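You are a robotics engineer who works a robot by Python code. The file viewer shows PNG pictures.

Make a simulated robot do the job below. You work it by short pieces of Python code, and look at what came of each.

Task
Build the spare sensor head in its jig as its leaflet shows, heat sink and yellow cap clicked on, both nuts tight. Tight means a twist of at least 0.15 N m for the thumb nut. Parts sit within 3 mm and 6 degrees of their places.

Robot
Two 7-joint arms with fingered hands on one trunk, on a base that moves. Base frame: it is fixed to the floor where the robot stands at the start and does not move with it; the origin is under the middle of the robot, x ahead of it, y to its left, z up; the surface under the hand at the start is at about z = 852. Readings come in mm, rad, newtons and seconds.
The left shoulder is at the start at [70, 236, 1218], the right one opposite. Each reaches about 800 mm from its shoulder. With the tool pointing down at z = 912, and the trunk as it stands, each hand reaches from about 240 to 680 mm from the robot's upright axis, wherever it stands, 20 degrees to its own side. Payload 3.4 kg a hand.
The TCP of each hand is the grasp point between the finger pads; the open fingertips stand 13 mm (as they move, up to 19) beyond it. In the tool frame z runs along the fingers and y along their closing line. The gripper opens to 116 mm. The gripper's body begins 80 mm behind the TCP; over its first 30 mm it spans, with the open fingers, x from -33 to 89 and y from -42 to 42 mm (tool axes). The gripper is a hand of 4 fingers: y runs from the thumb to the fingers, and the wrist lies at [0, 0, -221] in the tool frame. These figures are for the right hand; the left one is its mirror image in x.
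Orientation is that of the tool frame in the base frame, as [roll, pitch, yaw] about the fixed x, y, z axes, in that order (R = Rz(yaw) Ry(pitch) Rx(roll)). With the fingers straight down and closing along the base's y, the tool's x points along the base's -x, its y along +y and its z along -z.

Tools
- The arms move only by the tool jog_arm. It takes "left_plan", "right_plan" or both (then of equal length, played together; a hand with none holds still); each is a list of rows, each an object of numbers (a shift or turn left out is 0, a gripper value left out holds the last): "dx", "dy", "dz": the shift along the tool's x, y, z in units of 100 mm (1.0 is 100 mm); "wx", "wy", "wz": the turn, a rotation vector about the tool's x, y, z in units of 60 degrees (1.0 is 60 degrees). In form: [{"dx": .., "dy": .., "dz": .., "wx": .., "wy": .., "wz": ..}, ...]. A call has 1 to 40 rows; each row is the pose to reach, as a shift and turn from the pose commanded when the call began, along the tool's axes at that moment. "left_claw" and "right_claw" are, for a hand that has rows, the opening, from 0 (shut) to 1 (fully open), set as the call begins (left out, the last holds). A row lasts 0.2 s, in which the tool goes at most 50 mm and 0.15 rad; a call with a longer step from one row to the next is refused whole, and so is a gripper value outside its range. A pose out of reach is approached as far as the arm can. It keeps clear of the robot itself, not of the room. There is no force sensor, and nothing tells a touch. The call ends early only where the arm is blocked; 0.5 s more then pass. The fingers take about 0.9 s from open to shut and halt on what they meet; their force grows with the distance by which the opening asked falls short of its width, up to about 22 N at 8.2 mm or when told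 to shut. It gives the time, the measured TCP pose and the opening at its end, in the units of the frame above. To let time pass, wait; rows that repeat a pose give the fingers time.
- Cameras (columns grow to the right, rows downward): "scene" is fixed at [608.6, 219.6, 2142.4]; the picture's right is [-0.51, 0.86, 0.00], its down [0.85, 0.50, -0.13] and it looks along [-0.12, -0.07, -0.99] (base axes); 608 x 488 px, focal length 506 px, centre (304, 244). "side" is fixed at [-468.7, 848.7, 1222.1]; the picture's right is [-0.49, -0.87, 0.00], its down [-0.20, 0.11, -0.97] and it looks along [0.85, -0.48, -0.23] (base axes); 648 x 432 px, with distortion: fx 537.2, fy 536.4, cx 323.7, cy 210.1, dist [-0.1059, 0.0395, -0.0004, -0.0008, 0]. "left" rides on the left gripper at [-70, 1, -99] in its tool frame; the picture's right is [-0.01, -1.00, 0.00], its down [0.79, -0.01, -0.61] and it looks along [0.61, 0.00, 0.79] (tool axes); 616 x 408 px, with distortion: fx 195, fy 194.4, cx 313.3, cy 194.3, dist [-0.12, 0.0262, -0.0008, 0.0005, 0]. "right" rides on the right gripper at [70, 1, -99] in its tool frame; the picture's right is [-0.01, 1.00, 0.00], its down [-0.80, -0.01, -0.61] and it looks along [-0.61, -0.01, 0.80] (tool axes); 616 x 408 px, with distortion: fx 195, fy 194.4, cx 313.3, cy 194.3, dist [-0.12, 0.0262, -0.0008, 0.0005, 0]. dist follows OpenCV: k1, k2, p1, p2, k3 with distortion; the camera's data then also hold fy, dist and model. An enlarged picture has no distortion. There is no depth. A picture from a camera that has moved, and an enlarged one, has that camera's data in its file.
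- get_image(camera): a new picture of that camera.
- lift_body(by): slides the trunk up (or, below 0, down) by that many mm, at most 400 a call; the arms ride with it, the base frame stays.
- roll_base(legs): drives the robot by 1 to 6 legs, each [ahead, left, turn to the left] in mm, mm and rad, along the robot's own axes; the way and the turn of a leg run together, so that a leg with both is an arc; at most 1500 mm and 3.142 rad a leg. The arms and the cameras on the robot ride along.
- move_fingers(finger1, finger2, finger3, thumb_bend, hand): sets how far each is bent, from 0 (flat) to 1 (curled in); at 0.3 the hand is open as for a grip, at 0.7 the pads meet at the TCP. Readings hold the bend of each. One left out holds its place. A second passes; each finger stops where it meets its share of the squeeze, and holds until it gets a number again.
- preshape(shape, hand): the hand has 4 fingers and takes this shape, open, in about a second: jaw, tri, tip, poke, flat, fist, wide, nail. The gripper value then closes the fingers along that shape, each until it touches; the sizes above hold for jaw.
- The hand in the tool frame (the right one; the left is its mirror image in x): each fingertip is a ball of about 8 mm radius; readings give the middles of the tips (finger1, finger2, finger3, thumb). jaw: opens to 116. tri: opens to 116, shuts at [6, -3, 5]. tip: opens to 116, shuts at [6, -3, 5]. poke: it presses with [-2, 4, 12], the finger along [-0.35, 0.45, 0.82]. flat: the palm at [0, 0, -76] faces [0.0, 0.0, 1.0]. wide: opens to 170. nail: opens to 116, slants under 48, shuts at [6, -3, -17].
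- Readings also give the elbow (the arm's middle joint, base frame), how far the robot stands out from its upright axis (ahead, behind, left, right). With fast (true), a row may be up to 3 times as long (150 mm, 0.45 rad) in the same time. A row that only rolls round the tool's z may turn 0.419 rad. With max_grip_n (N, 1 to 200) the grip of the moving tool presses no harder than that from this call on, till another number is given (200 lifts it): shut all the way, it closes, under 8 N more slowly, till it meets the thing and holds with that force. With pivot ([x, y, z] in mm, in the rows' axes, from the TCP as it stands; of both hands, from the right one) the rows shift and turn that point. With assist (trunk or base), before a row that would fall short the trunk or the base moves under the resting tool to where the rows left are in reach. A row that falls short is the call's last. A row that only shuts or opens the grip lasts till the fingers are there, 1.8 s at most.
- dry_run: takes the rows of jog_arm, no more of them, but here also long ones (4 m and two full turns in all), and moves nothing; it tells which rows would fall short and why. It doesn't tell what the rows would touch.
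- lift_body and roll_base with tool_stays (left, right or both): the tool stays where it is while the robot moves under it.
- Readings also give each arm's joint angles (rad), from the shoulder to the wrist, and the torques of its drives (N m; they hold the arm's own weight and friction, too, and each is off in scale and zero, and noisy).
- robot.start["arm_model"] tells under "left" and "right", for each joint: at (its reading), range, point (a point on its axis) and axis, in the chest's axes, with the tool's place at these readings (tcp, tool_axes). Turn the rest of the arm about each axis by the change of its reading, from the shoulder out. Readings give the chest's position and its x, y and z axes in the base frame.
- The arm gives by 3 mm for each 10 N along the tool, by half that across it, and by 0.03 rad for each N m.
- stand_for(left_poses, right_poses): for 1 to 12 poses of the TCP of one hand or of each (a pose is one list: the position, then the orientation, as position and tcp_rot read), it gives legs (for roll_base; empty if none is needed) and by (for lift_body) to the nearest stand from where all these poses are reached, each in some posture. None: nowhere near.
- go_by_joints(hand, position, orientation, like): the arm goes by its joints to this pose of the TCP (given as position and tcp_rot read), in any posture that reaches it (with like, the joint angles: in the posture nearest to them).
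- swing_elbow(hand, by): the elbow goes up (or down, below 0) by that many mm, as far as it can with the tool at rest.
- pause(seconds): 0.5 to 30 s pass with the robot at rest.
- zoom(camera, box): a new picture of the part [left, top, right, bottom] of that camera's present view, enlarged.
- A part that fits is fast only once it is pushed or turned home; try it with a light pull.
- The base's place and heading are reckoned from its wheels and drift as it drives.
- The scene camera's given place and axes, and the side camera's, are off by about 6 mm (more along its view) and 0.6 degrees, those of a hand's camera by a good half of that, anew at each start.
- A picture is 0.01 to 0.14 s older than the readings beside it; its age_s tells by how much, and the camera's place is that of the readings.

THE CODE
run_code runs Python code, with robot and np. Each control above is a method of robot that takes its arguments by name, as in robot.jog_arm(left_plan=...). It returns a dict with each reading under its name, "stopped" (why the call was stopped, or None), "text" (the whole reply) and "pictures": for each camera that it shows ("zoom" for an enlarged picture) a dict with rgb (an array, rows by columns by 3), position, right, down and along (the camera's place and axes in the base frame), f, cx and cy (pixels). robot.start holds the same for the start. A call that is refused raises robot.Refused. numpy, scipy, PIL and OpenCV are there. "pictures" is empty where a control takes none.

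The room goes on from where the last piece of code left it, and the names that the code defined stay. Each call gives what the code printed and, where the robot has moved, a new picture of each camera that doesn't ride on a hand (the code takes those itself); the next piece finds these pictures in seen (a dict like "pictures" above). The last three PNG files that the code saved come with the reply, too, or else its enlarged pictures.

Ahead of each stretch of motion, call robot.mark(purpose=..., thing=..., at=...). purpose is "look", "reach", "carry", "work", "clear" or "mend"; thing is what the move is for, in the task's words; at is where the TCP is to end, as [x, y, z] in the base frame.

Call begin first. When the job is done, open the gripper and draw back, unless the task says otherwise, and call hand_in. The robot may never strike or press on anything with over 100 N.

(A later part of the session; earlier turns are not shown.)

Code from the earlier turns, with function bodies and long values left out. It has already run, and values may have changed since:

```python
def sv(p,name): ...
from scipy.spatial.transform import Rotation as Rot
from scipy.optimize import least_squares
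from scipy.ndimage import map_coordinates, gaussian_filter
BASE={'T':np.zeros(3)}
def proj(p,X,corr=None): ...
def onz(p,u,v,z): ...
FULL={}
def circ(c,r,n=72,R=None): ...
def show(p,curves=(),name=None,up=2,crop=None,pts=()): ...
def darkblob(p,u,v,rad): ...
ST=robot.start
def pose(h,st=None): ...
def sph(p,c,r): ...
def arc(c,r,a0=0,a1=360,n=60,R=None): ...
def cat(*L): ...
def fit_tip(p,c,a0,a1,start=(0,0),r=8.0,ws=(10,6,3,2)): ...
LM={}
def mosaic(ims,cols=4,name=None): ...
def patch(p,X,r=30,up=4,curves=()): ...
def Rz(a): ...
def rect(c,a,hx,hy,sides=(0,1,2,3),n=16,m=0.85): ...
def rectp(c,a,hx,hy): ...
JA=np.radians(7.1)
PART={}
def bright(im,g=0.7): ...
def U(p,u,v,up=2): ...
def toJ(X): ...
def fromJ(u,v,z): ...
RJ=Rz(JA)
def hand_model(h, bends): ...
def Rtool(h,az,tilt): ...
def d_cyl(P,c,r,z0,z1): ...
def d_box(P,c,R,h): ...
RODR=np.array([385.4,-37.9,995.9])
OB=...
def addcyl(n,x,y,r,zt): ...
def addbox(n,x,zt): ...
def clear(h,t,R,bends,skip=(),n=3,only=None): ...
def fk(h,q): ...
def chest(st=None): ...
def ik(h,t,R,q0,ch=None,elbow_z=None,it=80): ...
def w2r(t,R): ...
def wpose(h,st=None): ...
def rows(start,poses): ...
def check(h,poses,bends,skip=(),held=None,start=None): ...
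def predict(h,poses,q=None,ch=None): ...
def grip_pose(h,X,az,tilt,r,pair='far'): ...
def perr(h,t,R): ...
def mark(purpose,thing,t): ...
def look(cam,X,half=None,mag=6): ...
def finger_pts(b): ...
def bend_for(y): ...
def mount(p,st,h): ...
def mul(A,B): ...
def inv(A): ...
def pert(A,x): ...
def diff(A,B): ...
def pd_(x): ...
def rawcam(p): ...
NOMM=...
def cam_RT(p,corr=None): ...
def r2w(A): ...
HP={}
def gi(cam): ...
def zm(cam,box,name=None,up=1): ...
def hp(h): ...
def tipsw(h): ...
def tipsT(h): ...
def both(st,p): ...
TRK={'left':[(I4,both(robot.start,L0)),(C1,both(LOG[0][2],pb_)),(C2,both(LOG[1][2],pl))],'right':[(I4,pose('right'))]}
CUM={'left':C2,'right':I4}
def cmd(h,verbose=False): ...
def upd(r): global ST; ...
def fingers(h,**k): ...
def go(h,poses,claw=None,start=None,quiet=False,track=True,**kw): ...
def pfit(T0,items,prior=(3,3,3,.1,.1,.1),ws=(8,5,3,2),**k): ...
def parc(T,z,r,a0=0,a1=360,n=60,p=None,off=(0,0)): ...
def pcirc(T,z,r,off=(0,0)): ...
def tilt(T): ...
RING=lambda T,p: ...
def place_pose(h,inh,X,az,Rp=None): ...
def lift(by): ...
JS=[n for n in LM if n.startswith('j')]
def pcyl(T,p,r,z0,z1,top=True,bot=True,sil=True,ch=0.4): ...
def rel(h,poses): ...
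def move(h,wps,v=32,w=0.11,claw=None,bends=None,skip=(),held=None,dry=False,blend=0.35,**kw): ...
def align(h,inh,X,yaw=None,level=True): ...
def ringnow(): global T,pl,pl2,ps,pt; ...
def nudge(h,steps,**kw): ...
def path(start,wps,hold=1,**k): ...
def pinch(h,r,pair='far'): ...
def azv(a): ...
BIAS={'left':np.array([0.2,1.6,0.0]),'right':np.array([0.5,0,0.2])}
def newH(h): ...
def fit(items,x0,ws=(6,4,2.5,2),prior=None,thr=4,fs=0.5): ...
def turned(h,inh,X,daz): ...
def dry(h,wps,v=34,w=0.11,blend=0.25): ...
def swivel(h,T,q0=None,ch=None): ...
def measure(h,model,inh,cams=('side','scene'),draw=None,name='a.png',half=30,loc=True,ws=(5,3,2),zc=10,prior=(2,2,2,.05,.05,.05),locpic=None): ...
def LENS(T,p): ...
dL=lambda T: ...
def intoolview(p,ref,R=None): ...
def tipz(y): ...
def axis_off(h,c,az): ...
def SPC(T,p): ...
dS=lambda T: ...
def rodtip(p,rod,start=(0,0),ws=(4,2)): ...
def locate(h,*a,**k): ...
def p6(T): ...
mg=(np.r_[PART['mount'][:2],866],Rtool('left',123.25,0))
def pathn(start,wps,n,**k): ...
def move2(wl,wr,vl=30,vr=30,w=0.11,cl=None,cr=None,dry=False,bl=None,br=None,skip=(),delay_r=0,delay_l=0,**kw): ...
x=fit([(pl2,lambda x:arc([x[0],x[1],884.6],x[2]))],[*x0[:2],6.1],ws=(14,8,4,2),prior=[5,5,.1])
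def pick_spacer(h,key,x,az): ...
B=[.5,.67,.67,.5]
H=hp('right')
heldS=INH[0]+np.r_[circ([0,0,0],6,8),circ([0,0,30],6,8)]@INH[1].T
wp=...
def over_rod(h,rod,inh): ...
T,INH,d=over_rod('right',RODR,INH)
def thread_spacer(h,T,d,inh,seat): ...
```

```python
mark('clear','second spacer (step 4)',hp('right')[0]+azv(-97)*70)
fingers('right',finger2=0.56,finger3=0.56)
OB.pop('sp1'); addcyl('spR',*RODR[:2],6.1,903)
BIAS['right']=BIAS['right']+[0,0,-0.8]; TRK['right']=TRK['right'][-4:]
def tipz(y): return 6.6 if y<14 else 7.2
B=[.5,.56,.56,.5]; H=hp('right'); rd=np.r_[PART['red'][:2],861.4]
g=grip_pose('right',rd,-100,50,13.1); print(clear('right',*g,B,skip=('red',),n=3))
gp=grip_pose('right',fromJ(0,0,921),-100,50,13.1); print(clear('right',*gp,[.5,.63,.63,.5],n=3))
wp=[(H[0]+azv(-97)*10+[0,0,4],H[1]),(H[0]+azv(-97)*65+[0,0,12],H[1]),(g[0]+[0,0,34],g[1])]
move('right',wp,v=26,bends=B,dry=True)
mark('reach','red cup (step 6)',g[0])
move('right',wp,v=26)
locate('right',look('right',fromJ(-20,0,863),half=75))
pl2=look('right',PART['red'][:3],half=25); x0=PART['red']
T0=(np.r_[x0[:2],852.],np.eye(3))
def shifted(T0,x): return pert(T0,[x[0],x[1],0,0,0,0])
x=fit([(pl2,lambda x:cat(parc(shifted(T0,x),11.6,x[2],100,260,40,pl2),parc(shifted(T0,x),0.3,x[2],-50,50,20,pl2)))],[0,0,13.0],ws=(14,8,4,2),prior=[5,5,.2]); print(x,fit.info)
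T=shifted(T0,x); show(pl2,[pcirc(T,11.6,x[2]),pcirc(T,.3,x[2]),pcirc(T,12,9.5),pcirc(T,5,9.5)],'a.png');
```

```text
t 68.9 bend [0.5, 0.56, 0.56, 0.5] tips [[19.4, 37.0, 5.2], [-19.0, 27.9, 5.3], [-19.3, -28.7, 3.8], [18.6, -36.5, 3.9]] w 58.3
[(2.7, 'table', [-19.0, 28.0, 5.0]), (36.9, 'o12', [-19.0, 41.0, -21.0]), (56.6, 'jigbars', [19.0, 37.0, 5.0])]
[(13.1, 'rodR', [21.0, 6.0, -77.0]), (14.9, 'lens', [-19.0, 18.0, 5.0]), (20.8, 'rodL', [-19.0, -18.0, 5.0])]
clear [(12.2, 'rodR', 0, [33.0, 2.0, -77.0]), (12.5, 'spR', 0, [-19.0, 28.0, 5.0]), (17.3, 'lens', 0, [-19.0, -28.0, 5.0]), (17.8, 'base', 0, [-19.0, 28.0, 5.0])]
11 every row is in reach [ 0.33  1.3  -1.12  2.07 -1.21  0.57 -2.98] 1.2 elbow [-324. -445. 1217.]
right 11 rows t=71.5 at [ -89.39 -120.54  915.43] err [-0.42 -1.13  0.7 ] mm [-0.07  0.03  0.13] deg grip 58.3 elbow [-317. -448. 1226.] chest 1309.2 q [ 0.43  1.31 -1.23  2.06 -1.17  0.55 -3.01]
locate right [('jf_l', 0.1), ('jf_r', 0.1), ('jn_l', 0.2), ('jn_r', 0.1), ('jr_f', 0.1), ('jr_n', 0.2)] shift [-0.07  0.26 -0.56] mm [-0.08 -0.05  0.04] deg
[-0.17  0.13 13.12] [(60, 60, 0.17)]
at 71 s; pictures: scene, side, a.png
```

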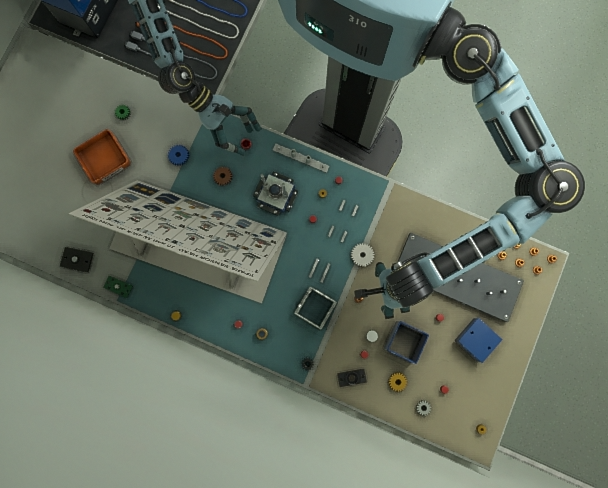

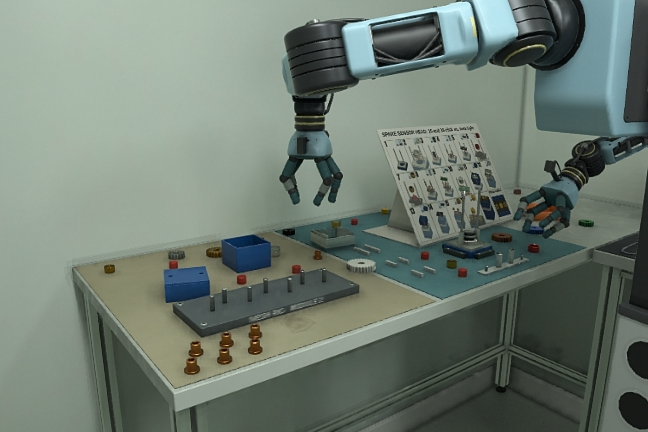

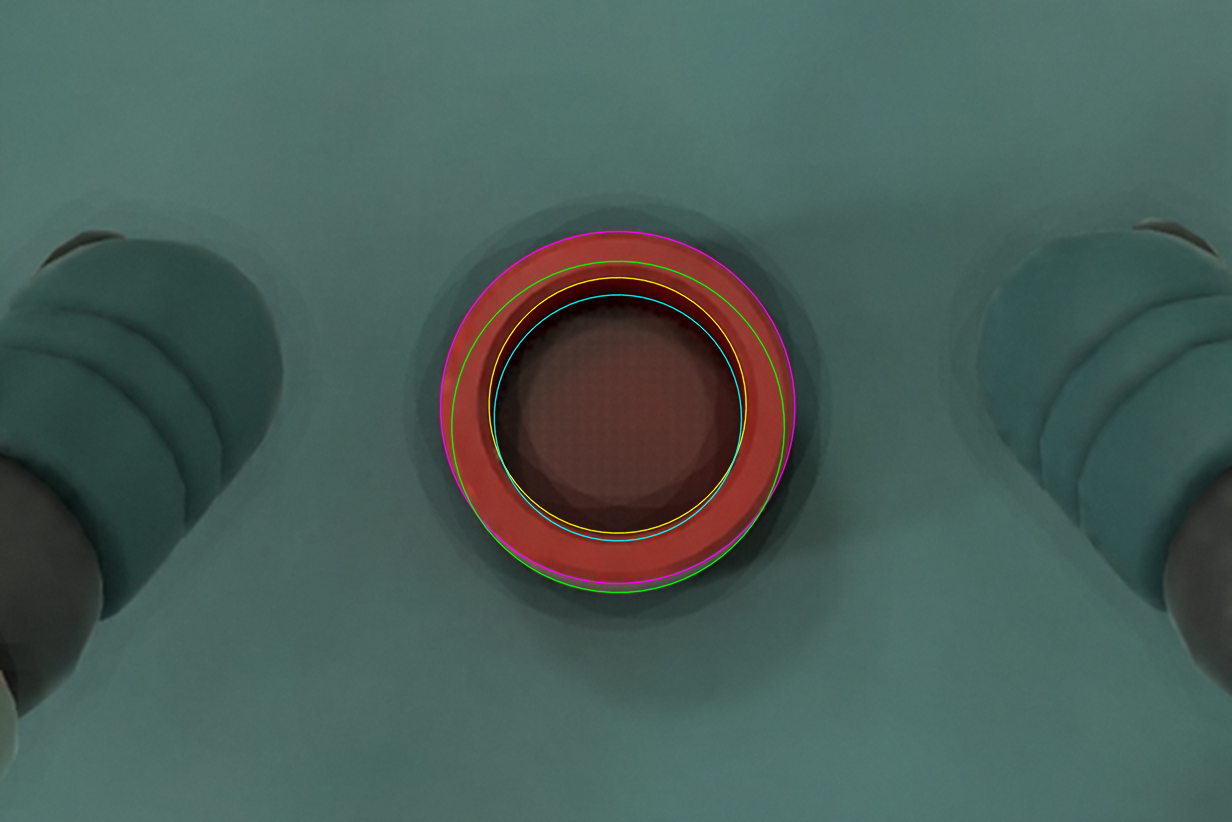

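```python
RED0=T
g=grip_pose('right',np.r_[T[0][:2],861.4],-114,50,13.1)
move('right',[g],v=12,w=0.06,bends=B,skip=('red',),dry=True)
move('right',[g],v=12,w=0.06)
locate('right',look('right',fromJ(-20,0,863),half=75))
pl2=look('right',PART['red'][:3],half=25)
x=fit([(pl2,lambda x:cat(parc(shifted(T0,x),11.6,x[2],100,260,40,pl2),parc(shifted(T0,x),0.3,x[2],-50,50,20,pl2)))],x,ws=(14,8,4,2),prior=[5,5,.2]); print(x,fit.info)
T=shifted(T0,x); print(axis_off('right',T[0],-114),ST['right_joint torques'])
ps=look('side',T[0]); tw=tipsw('right')
mosaic([show(pl2,[pcirc(T,11.6,x[2])],up=1),patch(ps,T[0]+[0,0,10],r=102,up=2,curves=[sph(ps,t_,8) for t_ in tw[1:3]]+[pcirc(T,11.6,x[2])])],2,'a.png');
```

```text
clear [(2.7, 'table', 7, [-19.0, 28.0, 5.0]), (41.4, 'o12', 7, [19.0, 37.0, 5.0]), (65.8, 'jigbars', 7, [19.0, 37.0, 5.0]), (75.7, 'base', 5, [19.0, 37.0, 5.0])]
9 every row is in reach [ 0.31  1.27 -1.26  2.05 -1.32  0.26 -2.82] 0.4 elbow [-329. -443. 1210.]
right 9 rows t=73.6 at [ -87.95 -119.7   881.35] err [-0.07 -0.2   0.77] mm [ 0.23  0.22 -0.08] deg grip 58.3 elbow [-327. -445. 1212.] chest 1309.1 q [ 0.35  1.29 -1.31  2.06 -1.28  0.24 -2.85]
locate right [('jf_r', 0.0), ('jn_l', 0.1), ('jn_r', 0.1), ('jr_f', 0.1), ('jr_n', 0.2)] shift [-0.54  0.32 -0.4 ] mm [-0.05 -0.05  0.03] deg
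[ 0.07  0.17 13.13] [(60, 60, 0.22)]
[  1.13  -0.72 863.02] [4.83, 7.32, 3.18, 3.79, -0.01, -0.29, -0.09]
at 74 s; pictures: scene, side, a.png
```

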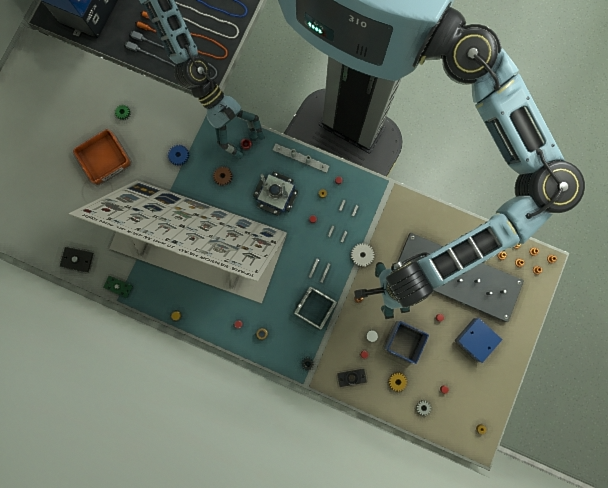

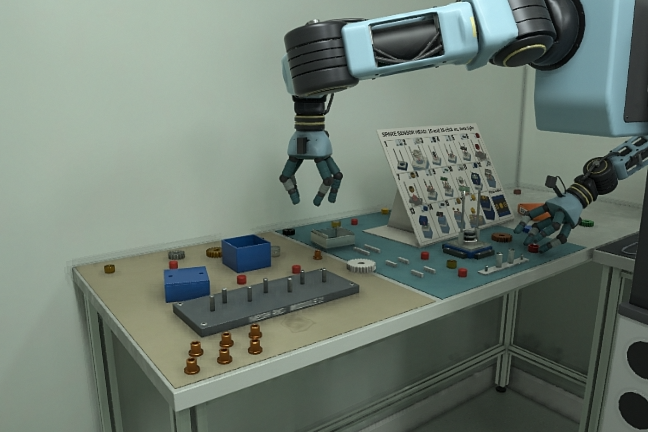

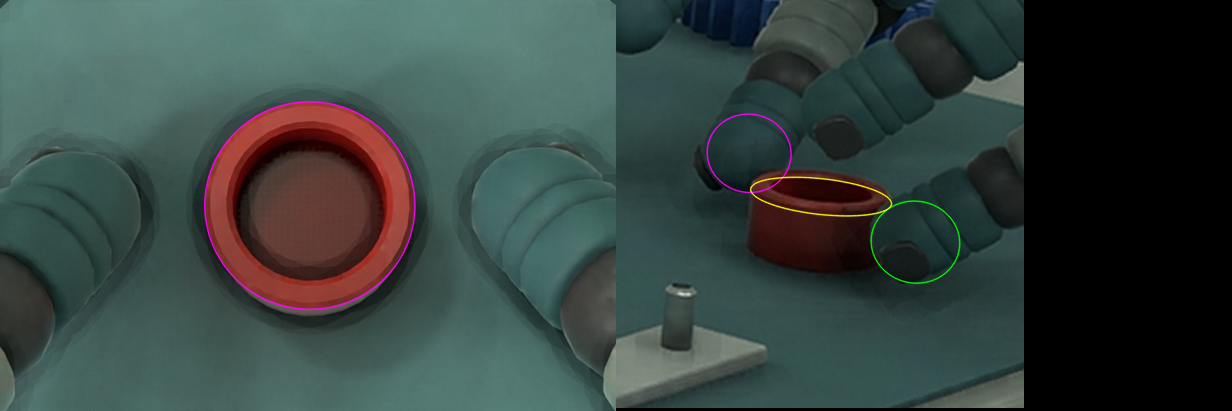

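```python
xh=fit([(ps,lambda x:pcyl((np.r_[x[0],T[0][1],852],np.eye(3)),ps,13.1,x[1],x[2],sil=True))],[T[0][0],0,12.6],ws=(3,2)); print('red bottom/top',xh,fit.info)
H0=hp('right'); pl_before=pl2
fingers('right',finger2=0.7,finger3=0.7)
def RED(T,p):
    if p['cam']=='side': return pcyl(T,p,13.1,0,12.8)
    return cat(parc(T,12.3,13.1,110,250,40,p),parc(T,0.3,13.1,-45,45,20,p),parc(T,12.0,9.5,-60,60,20,p))
dR=lambda T:[pcirc(T,12.3,13.1),pcirc(T,.3,13.1),pcirc(T,12,9.5)]
locate('right',look('right',fromJ(-20,0,863),half=75))
T,INHR=measure('right',RED,mul(inv(hp('right')),T),cams=('side',),draw=dR,zc=6,half=22,loc=False,ws=(10,6,3,2),prior=(2,2,2,.03,.03,.03))
print('pinch in part',T[1].T@(tipsw('right')[1:3].mean(0)-T[0])); RED_REF=measure.P[0]
```

```text
red bottom/top [307.6   -0.69  11.95] [(52, 76, 0.49)]
t 74.7 bend [0.5, 0.61, 0.62, 0.5] tips [[19.4, 37.0, 5.2], [-19.1, 19.0, 7.3], [-19.0, -18.4, 6.7], [18.6, -36.5, 3.9]] w 58.3
locate right [('jf_r', 0.0), ('jn_l', 0.1), ('jn_r', 0.1), ('jr_f', 0.1), ('jr_n', 0.2)] shift [-0.5   0.33 -0.46] mm [-0.06 -0.05  0.01] deg
part at [ -89.87 -125.43  851.27] tilt [-0.39 -0.27] yaw -7.10 [(79, 80, 0.34), (48, 76, 0.43)]
pinch in part [-0.98 -0.78 10.5 ]
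at 75 s; pictures: scene, side, a.png
```

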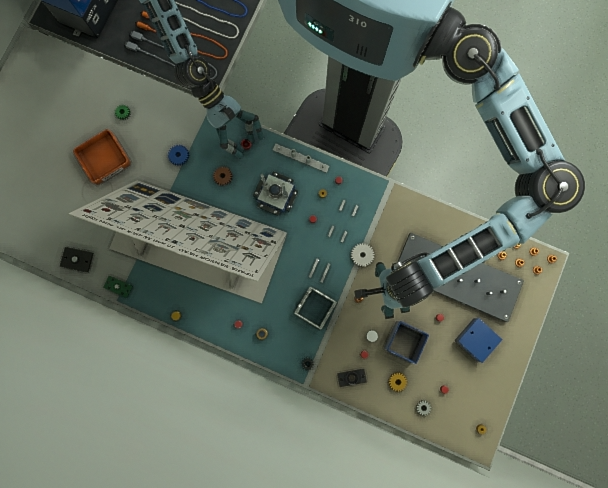

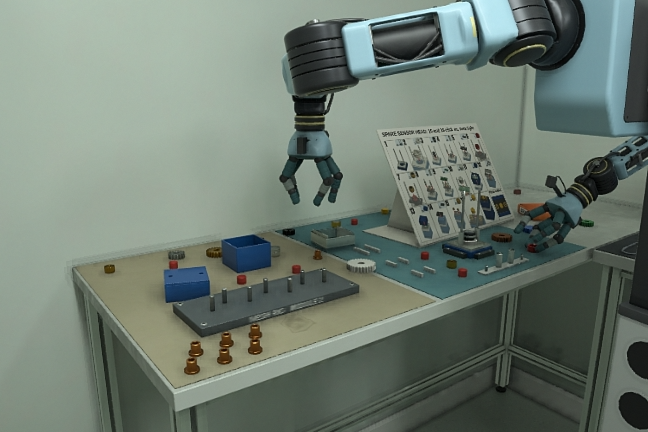

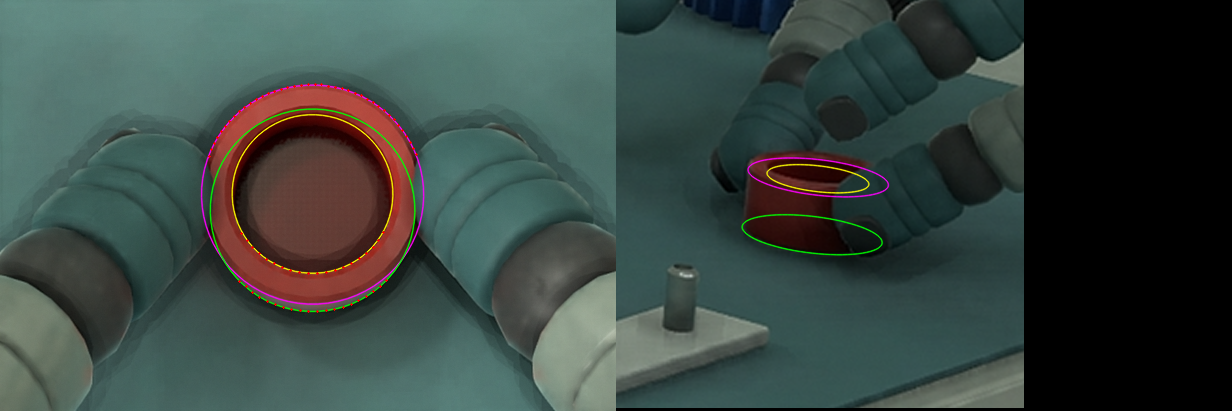

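```python
H=hp('right'); OB.pop('red')
wp=[(H[0]+[0,0,45],H[1]),turned('right',INHR,fromJ(-105,-205,975),0)]
move('right',wp,v=28,dry=True)
mark('carry','red cup (step 6)',wp[-1][0])
move('right',wp,v=28)
T_,I_=measure('right',RED,INHR,cams=(),name=None,zc=6,half=22,loc=False,ws=(10,6,3,2),prior=(2,2,2,.03,.03,.03)); print('slip',I_[0]-INHR[0]); assert fit.info[0][0]>55
def roll(legs,**k):
    b0=np.array(ST['robot x, y, heading']); A0={h:r2w(pose(h)) for h in TRK}
    r=upd(robot.roll_base(legs=legs,**k)); print('base',b0,'->',ST['robot x, y, heading'],'t',ST['time_s'])
    for h in TRK: TRK[h]=[(CUM[h],hp(h))]
    return r
mark('reach','black mount (step 5)',mg[0])
r=roll([[138,0,0]]); print(r['text'])
```

```text
10 every row is in reach [ 1.52  1.84 -2.17  2.31 -1.01  0.62 -2.98] 6.1 elbow [-422. -448. 1295.]
right 10 rows t=77.4 at [-103.42 -199.76 1004.17] err [-0.08 -0.63 -0.23] mm [-0.03 -0.2   0.28] deg grip 58.3 elbow [-419. -446. 1302.] chest 1306.5 q [ 1.4   1.84 -2.05  2.32 -0.97  0.6  -3.02]
part at [-104.66 -204.54  974.13] tilt [-2.47 -3.86] yaw -6.84 [(67, 80, 0.35)]
slip [ 0.22 -0.35  0.94]
base [ 0.4  1.4 -0. ] -> [142.4, 0.2, 0.003] t 79.3
time_s: 79.3
left_position: [610.4, 353.4, 1000.0]
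left_tcp_rot: [-3.138, -0.003, 2.275]
left_grip_width: 64.8
left_shape: fingers
left_bend: [0.48, 0.6, 0.6, 0.48]
left_fingertips: [[-18.9, 40.2, 4.7], [19.0, 22.8, 5.2], [18.8, -22.8, 3.8], [-18.8, -39.7, 4.9]]
left_joint angles: [1.141, 1.178, -1.302, 1.717, -1.749, 1.466, -1.913]
left_joint torques: [8.76, 3.79, 5.75, 0.47, 0.02, -0.07, -0.04]
left_elbow: [327.9, 482.7, 1257.9]
right_position: [449.3, -220.3, 1006.8]
right_tcp_rot: [3.14, -0.874, 1.282]
right_grip_width: 58.3
right_shape: fingers
right_bend: [0.5, 0.61, 0.62, 0.5]
right_fingertips: [[19.4, 37.0, 5.2], [-19.0, 19.1, 7.8], [-19.0, -18.4, 6.7], [18.6, -36.5, 3.9]]
right_joint angles: [1.395, 1.838, -2.047, 2.321, -0.97, 0.604, -3.016]
right_joint torques: [1.76, 2.45, 4.11, 2.7, 0.2, -0.02, -0.12]
right_elbow: [161.7, -506.8, 1300.1]
trunk travel left (down, up): [-814.0, 126.0]
robot x, y, heading: [142.4, 0.2, 0.003]
stands out: [540.0, 263.0, 545.0, 574.0]
chest position: [145.1, -0.5, 1306.9]
chest axes: [[1.0, 0.004, -0.0035], [-0.004, 1.0, 0.0001], [0.0035, -0.0001, 1.0]]
at 79 s; pictures: scene, side, 409_zoom.png
```

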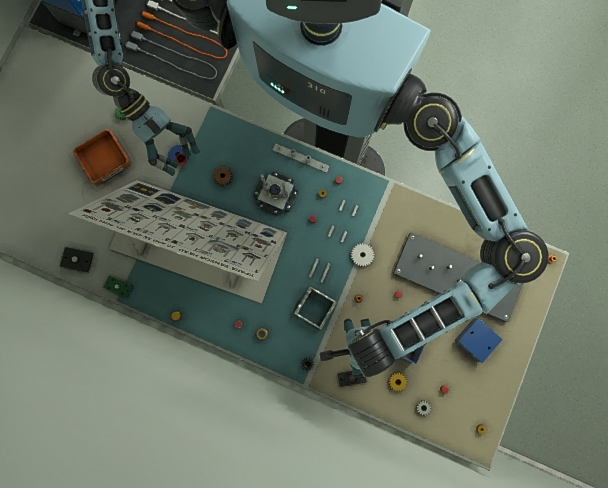

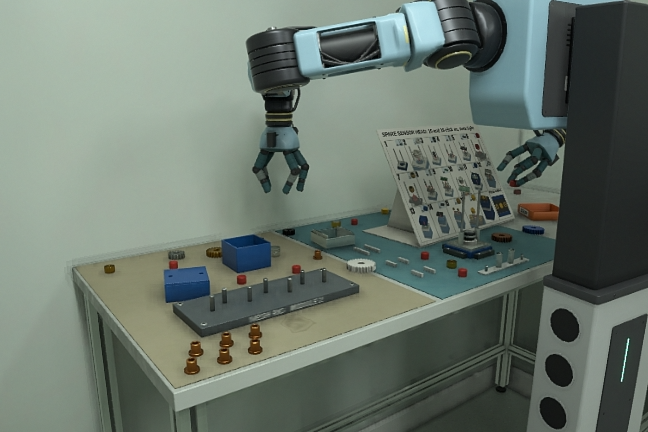

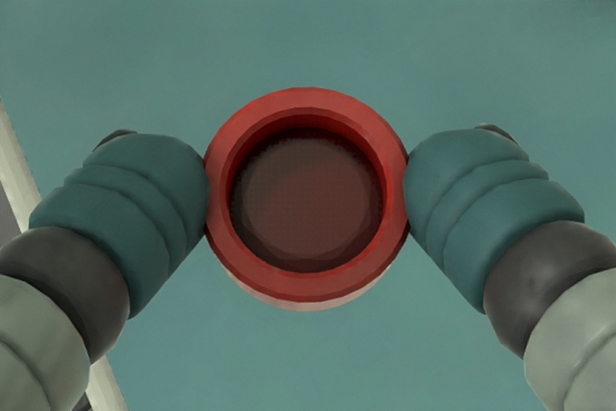

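```python
def rebase(views,name='a.png',wide=10):
    """views: list of (hand, picture, landmark names)"""
    obs=[]
    def setb(b):
        old=BASE['T'].copy(); BASE['T']=np.array(b,float)
        for h in {v[0] for v in views}|{k for k in('left','right') if k in FULL}:
            A=r2w(pose(h)); Bq=r2w(mul(rawcam(FULL[h]),inv(NOMM[h]))); A=(A[0]+BIAS[h],A[1]); Bq=(Bq[0]+BIAS[h],Bq[1]); HP[h].update(T=pert(A,diff(Bq,A)/2),A=A,B=Bq)
    b0=BASE['T'].copy(); c=np.array(ST['robot x, y, heading'][:2])
    for it,rad in enumerate((wide,4.5)):
        obs=[]
        for h,p,names in views:
            for n in names:
                X=LM[n]; u,v=proj(p,X); s=p['f']/np.linalg.norm(X-cam_RT(p)[1]); b=darkblob(p,u,v,s*rad*1.1)
                if b is None: continue
                g=p['rgb'].astype(float).mean(2); a=np.linspace(0,6.28,12); rv=map_coordinates(g,[b[1]+2.2*s*np.sin(a),b[0]+2.2*s*np.cos(a)],order=1)
                if np.median(rv)<g[int(round(b[1])),int(round(b[0]))]+25: continue
                obs.append((p,n,np.array(b),s))
        def res(b):
            setb(b); return np.concatenate([(proj(p,LM[n])-q)/(0.8*s) for p,n,q,s in obs]+[(b-b0)/[8,8,.012]])
        sol=least_squares(res,BASE['T'],x_scale=[1,1,.002],loss='soft_l1'); setb(sol.x)
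    print('base correction',BASE['T'][:2],np.degrees(BASE['T'][2]).round(2),[(p['cam'][0],n,round(float(np.linalg.norm(proj(p,LM[n])-q)/s),1)) for p,n,q,s in obs])
    for h in TRK: TRK[h]=[(CUM[h],hp(h))]
    if name: mosaic([show(p,[LM[n] for n in names],up=1) for h,p,names in views],2,name)
pr=look('right',fromJ(0,0,863),half=90); pl=look('left',LM['g_fr'],half=70); pl_=look('left',LM['g_fl'],half=70)
rebase([('right',pr,JS),('left',pl,['g_fr','g_nr']),('left',pl_,['g_fl','g_nl'])])
ps=look('side',hp('left')[0]); pm=look('left',PART['mount'][:3],half=50); x=PART['mount']
mosaic([show(ps,[sph(ps,t_,8) for t_ in tipsw('left')],up=1),show(pm,[rectp(x[:3],*x[3:6])],up=1)],2,'b.png');
```

```text
base correction [-0.56 -1.62] 0.01 [('r', 'jf_l', 0.2), ('r', 'jf_r', 0.1), ('r', 'jl_f', 1.4), ('r', 'jn_l', 0.6), ('r', 'jn_r', 0.1), ('r', 'jr_f', 0.0), ('r', 'jr_n', 0.2), ('l', 'g_fr', 0.8), ('l', 'g_fl', 1.7)]
at 79 s; pictures: a.png, b.png
```

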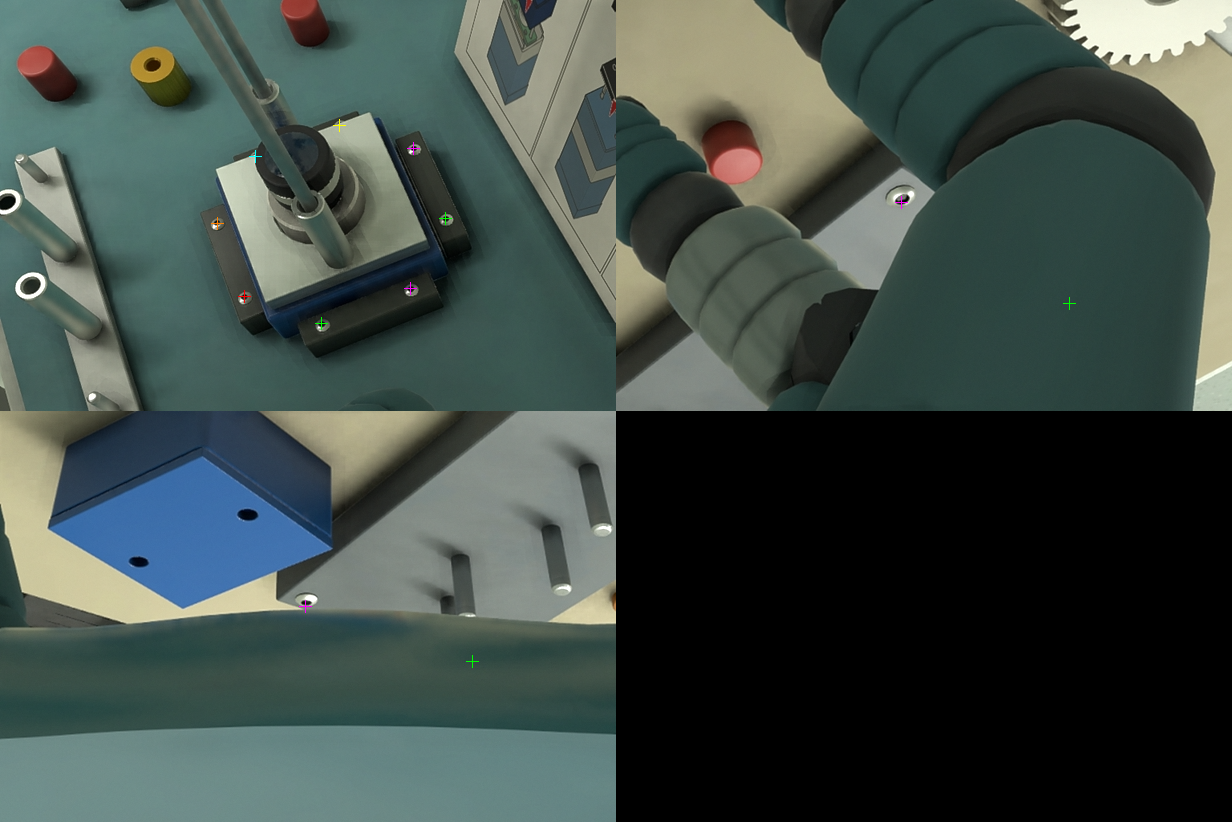

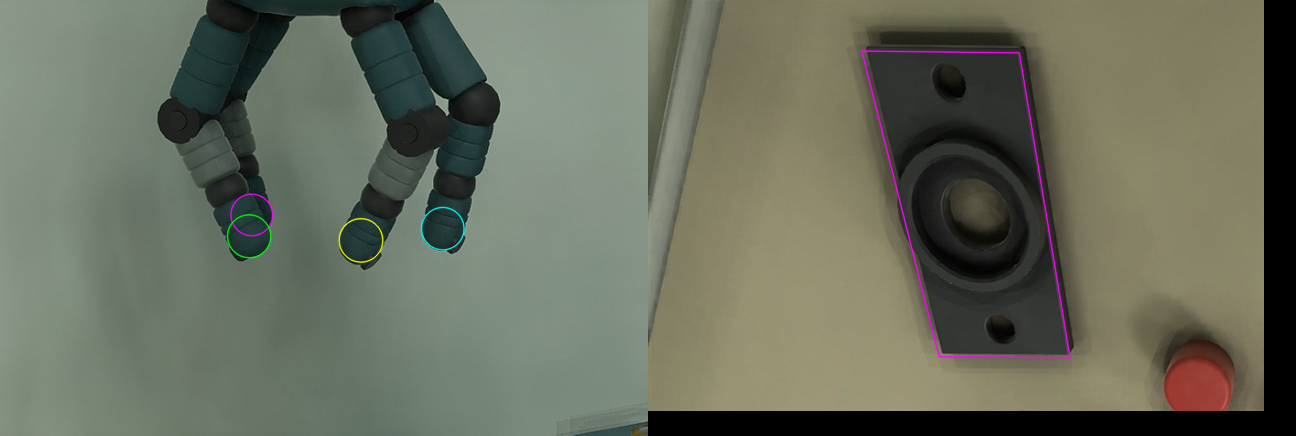

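```python
mx=PART['mount']; azm=np.degrees(mx[3]-JA)+90
def vpose(h,X,az,z_tip=5.2):
    R=Rtool(h,az,0); return np.array(X,float)+[0,0,z_tip],R
g=vpose('left',np.r_[mx[:2],861.5],azm); B=[.53]*4
print(clear('left',*g,B,skip=('mount',),n=4))
wp=[(g[0]+[-8,-4,60],g[1]),(g[0]+[0,0,28],g[1])]
print(dry('left',wp+[g])); move('left',wp,v=28,bends=B,dry=True)
move('left',wp,v=28,claw=0.44)
pm=look('left',mx[:3],half=42); print(ST['left_fingertips'])
sv(bright(show(pm,[rectp(mx[:3],*mx[3:6])]),0.5),'a.png')
```

```text
[(1.5, 'table', [-19.0, 33.0, 5.0]), (7.7, 'o4', [19.0, -36.0, -4.0]), (21.7, 'wall', [-19.0, 51.0, -40.0]), (48.8, 'sink', [19.0, -44.0, -22.0])]
(10, 'every row is in reach')
clear [(21.5, 'o4', 8, [19.0, -33.0, 5.0]), (21.7, 'wall', 8, [-19.0, 51.0, -40.0]), (21.8, 'mount', 8, [19.0, 33.0, 5.0]), (29.5, 'table', 8, [-19.0, 33.0, 5.0])]
10 every row is in reach [ 1.08  0.8  -1.34  0.95 -1.77  1.27 -2.29] 0.0 elbow [  69.  415. 1213.]
left 10 rows t=82.2 at [351.89 365.71 895.05] err [-2.25 -0.2   0.35] mm [0.01 0.18 0.1 ] deg grip 51.3 elbow [  66.  423. 1215.] chest 1306.6 q [ 1.07  0.81 -1.34  0.99 -1.78  1.27 -2.27]
[[-19.1, 33.3, 4.9], [19.1, 32.5, 5.2], [19.5, -33.2, 4.1], [-19.3, -34.4, 4.8]]
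at 82 s; pictures: scene, side, a.png
```

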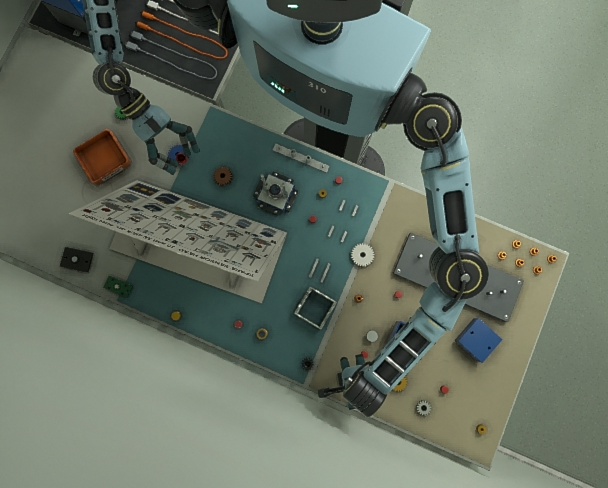

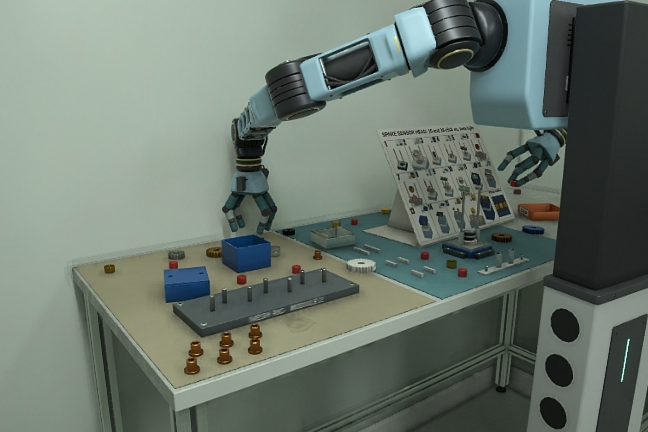

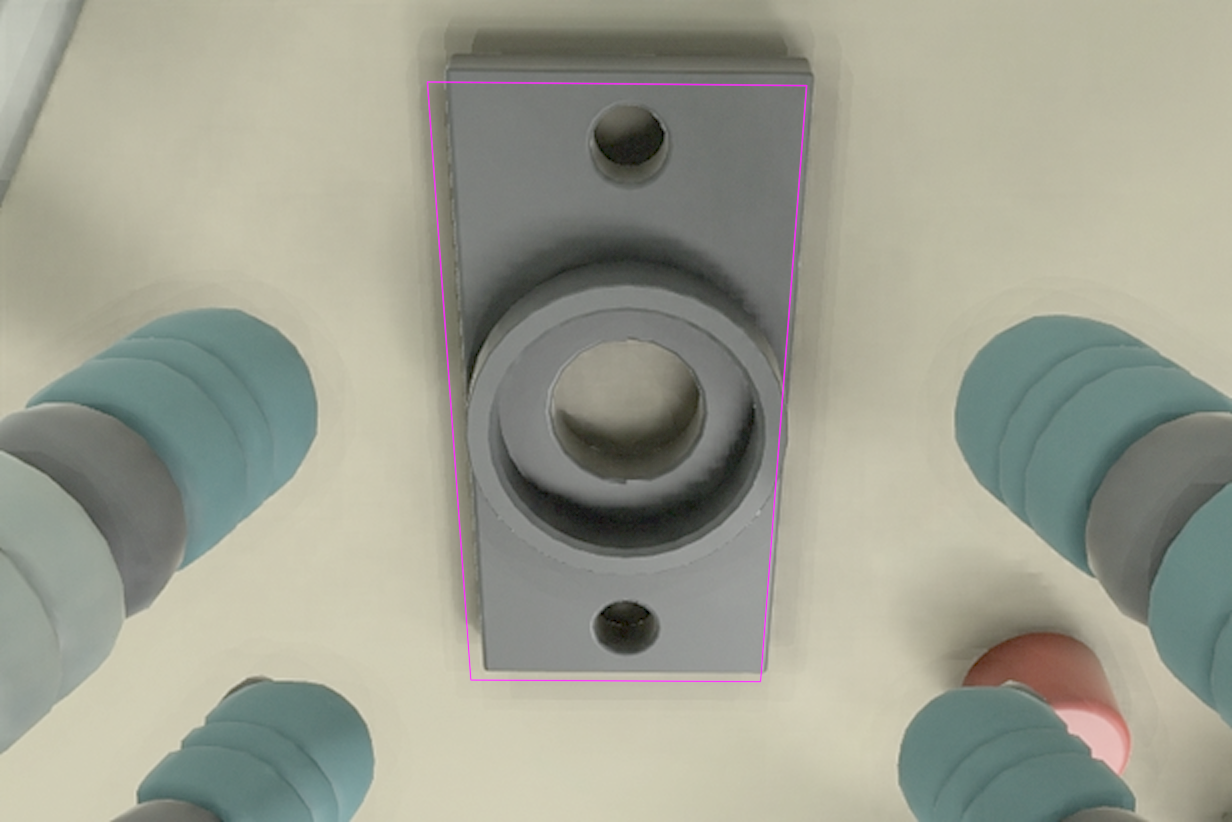

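```python
def prect(T,z,hx,hy,sides=(0,1,2,3),n=16,m=0.85):
    P,Tn=rect([0,0,z],0,hx,hy,sides,n,m); return T[0]+P@T[1].T,Tn@T[1].T
def prectp(T,z,hx,hy): return T[0]+rectp([0,0,z],0,hx,hy)@T[1].T
def pick3(p,u,v,z): return onz(p,*U(p,u,v),z)
h1=pick3(pm,629,143,858.5);h2=pick3(pm,625,627,858.5); print(np.linalg.norm(h1-h2))
c=(h1+h2)/2; a0=np.arctan2(-(h2-h1)[0],(h2-h1)[1])
def MT(x): return np.array([x[0],x[1],x[2]]),Rz(x[3])
def mmodel(x):
    T=MT(x); t,hx,hy,rh,hc,ro,ri=x[4:]
    return cat(prect(T,t,hx,hy,sides=(1,3)),prect(T,t-.3,hx,hy,sides=(0,2),n=24),prect(T,0.2,hx,hy,sides=(3,)),parc(T,t,rh,off=(0,27.5),n=24),parc(T,t,rh,off=(0,-27.5),n=24),parc(T,0,rh-.15,120,240,10,pm,off=(0,27.5)),parc(T,0,rh-.15,120,240,10,pm,off=(0,-27.5)),parc(T,t+hc,ro,n=40),parc(T,t+hc,ri,n=40),parc(T,t,ro,-40,40,12,pm))
x=fit([(pm,mmodel)],[c[0],c[1],852,a0,6.5,17,33.7,3.6,5.5,16.3,13.7],ws=(5,3,2,2),thr=2,prior=[5,5,2,.1,2,1,1,.5,2,1,1]); print(x,np.degrees(x[3]-JA),fit.info)
T=MT(x); MP=x[4:].copy(); t_,hx,hy,rh,hc,ro,ri=MP
dM=lambda T:[prectp(T,MP[0],MP[1],MP[2]),prectp(T,0,MP[1],MP[2]),pcirc(T,MP[0],MP[3],(0,27.5)),pcirc(T,MP[0],MP[3],(0,-27.5)),pcirc(T,MP[0]+MP[4],MP[5]),pcirc(T,MP[0]+MP[4],MP[6])]
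sv(bright(show(pm,dM(T),pts=fit.data[0][2]),0.6),'a.png')
ps=look('side',hp('left')[0]); tw=tipsw('left')
for i,rg_ in ((1,(-10,60)),(2,(120,190))):
    cc,xx=fit_tip(ps,tw[i],*rg_,ws=(5,3,2)); print(i,cc-tw[i],fit.info)
sv(patch(ps,hp('left')[0],r=140,up=3,curves=[sph(ps,t_,8) for t_ in tw]),'b.png')
```

```text
54.552192415211415
[687.94 394.68 850.73   0.71   5.89  16.93  34.02   3.8    5.91  16.34  14.16] 33.34033976980894 [(236, 256, 0.38)]
1 [0.63 1.6  0.2 ] [(30, 30, 0.07)]
2 [ 0.01  0.52 -0.68] [(30, 30, 0.2)]
at 82 s; pictures: a.png, b.png
```

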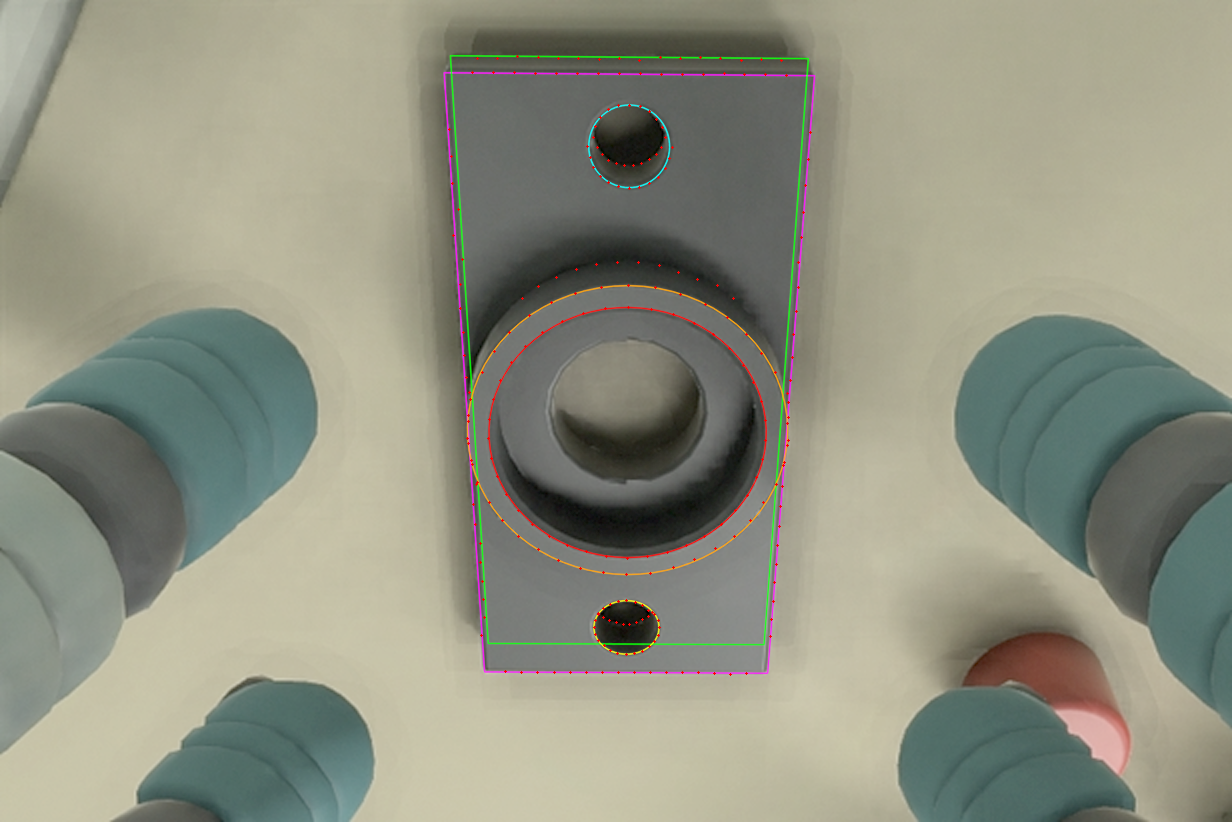

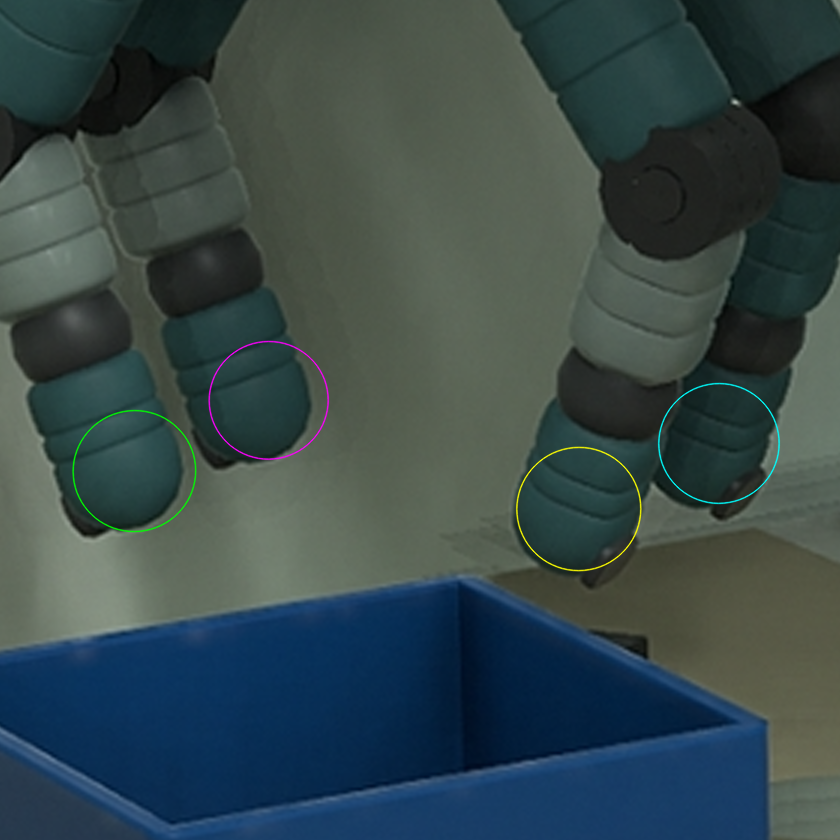

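```python
Tm=T; azm=np.degrees(x[3]-JA)+90
g=vpose('left',np.r_[T[0][:2],860.8],azm)
print(ST['left_joint torques'])
move('left',[g],v=11)
print(ST['left_joint torques'])
def MOUNTM(T,p):
    t,hx,hy,rh,hc,ro,ri=MP
    if p['cam']=='side': return cat(parc(T,t+hc,ro,n=40),prect(T,0,hx,hy,sides=(1,2)))
    return cat(prect(T,t,hx,hy,sides=(1,3)),prect(T,t-.3,hx,hy,sides=(0,2),n=24),parc(T,t,rh,off=(0,27.5),n=24),parc(T,t,rh,off=(0,-27.5),n=24),parc(T,t+hc,ro,n=40),parc(T,t+hc,ri,n=40))
T,I_=measure('left',MOUNTM,mul(inv(hp('left')),Tm),cams=(),draw=dM,half=42,loc=False,zc=5,ws=(10,6,3,2),prior=(2,2,2,.005,.005,.02))
print('mount in tool',I_[0],np.degrees(Rot.from_matrix(I_[1]).as_euler('xyz')))
```

```text
[11.52, 3.31, 4.43, 0.45, 0.03, 0.01, -0.04]
left 7 rows t=83.8 at [355.1  365.95 866.33] err [0.39 1.52 0.82] mm [ 0.15 -0.15  0.05] deg grip 51.3 elbow [  69.  407. 1202.] chest 1306.6 q [ 1.04  0.75 -1.35  0.89 -1.78  1.21 -2.31]
[11.41, 3.32, 3.71, 0.62, -0.05, -0.1, -0.03]
part at [354.47 365.17 849.98] tilt [0.11 0.09] yaw 33.37 [(169, 208, 0.37)]
mount in tool [-0.31 -1.02 16.35] [-180.     -0.38   89.99]
at 84 s; pictures: scene, side, a.png
```

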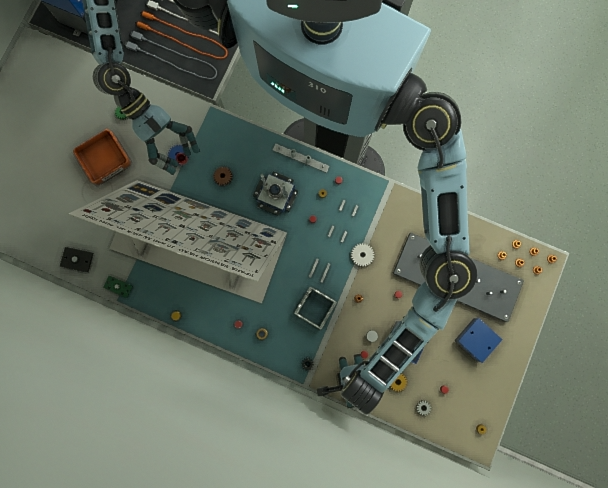

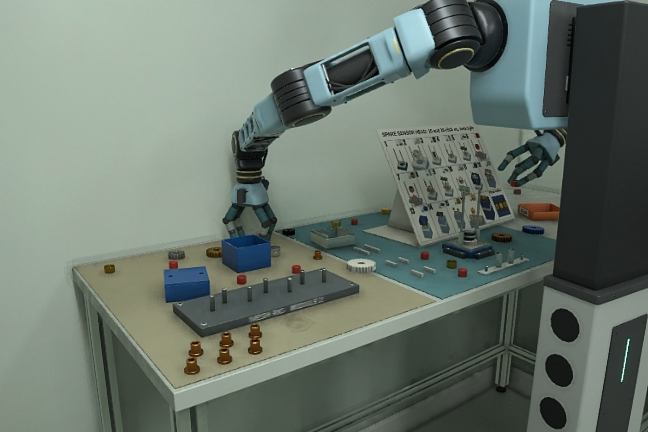

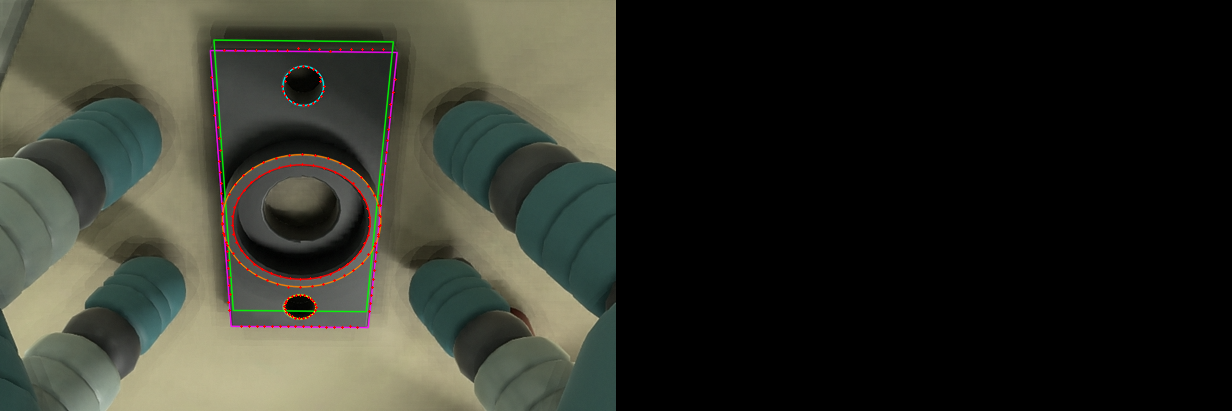

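```python
H=hp('left'); d=RJ.T@(H[1]@np.array([0,-0.7,0]))
nudge('left',[[d[0],d[1],-1.0],[d[0],d[1],-1.8],[d[0],d[1],-1.8]],track=False)
print(ST['left_joint torques'])
C=cmd('left'); go('left',[C],start=C,claw=0.0,track=False)
print(ST['left_fingertips'],ST['left_joint torques'])
T,I_=measure('left',MOUNTM,(I_[0]+[0,1,-1.5],I_[1]),cams=(),draw=dM,half=42,loc=False,zc=5,ws=(10,6,3,2),prior=(2,2,2,.03,.03,.03))
print('mount in tool',I_[0],np.degrees(Rot.from_matrix(I_[1]).as_euler('xyz')))
```

```text
left 3 rows t=84.8 at [354.3  364.37 865.37] err [-0.14 -0.86  2.2 ] mm [-0.02 -0.11  0.02] deg grip 51.0 elbow [  70.  407. 1201.] chest 1306.6 q [ 1.03  0.74 -1.35  0.88 -1.78  1.21 -2.31]
[10.46, 4.03, 3.55, 0.67, 0.0, 0.04, 0.0]
left 1 rows t=86.0 at [354.08 364.38 865.87] err [-1.07 -2.03  5.82] mm [ 0.08 -0.1   0.07] deg grip 29.3 elbow [  70.  407. 1201.] chest 1306.7 q [ 1.03  0.74 -1.35  0.88 -1.78  1.21 -2.31]
[[-18.4, 22.7, 5.3], [19.2, 22.4, 3.4], [19.2, -22.3, 4.1], [-19.0, -22.9, 4.7]] [10.61, 3.14, 3.45, 0.13, -0.14, -0.17, -0.04]
part at [353.68 364.31 850.56] tilt [0.1  0.29] yaw 33.98 [(162, 208, 0.38)]
mount in tool [ 0.2  -0.45 15.31] [179.94  -0.52  89.36]
at 86 s; pictures: scene, side, a.png
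```

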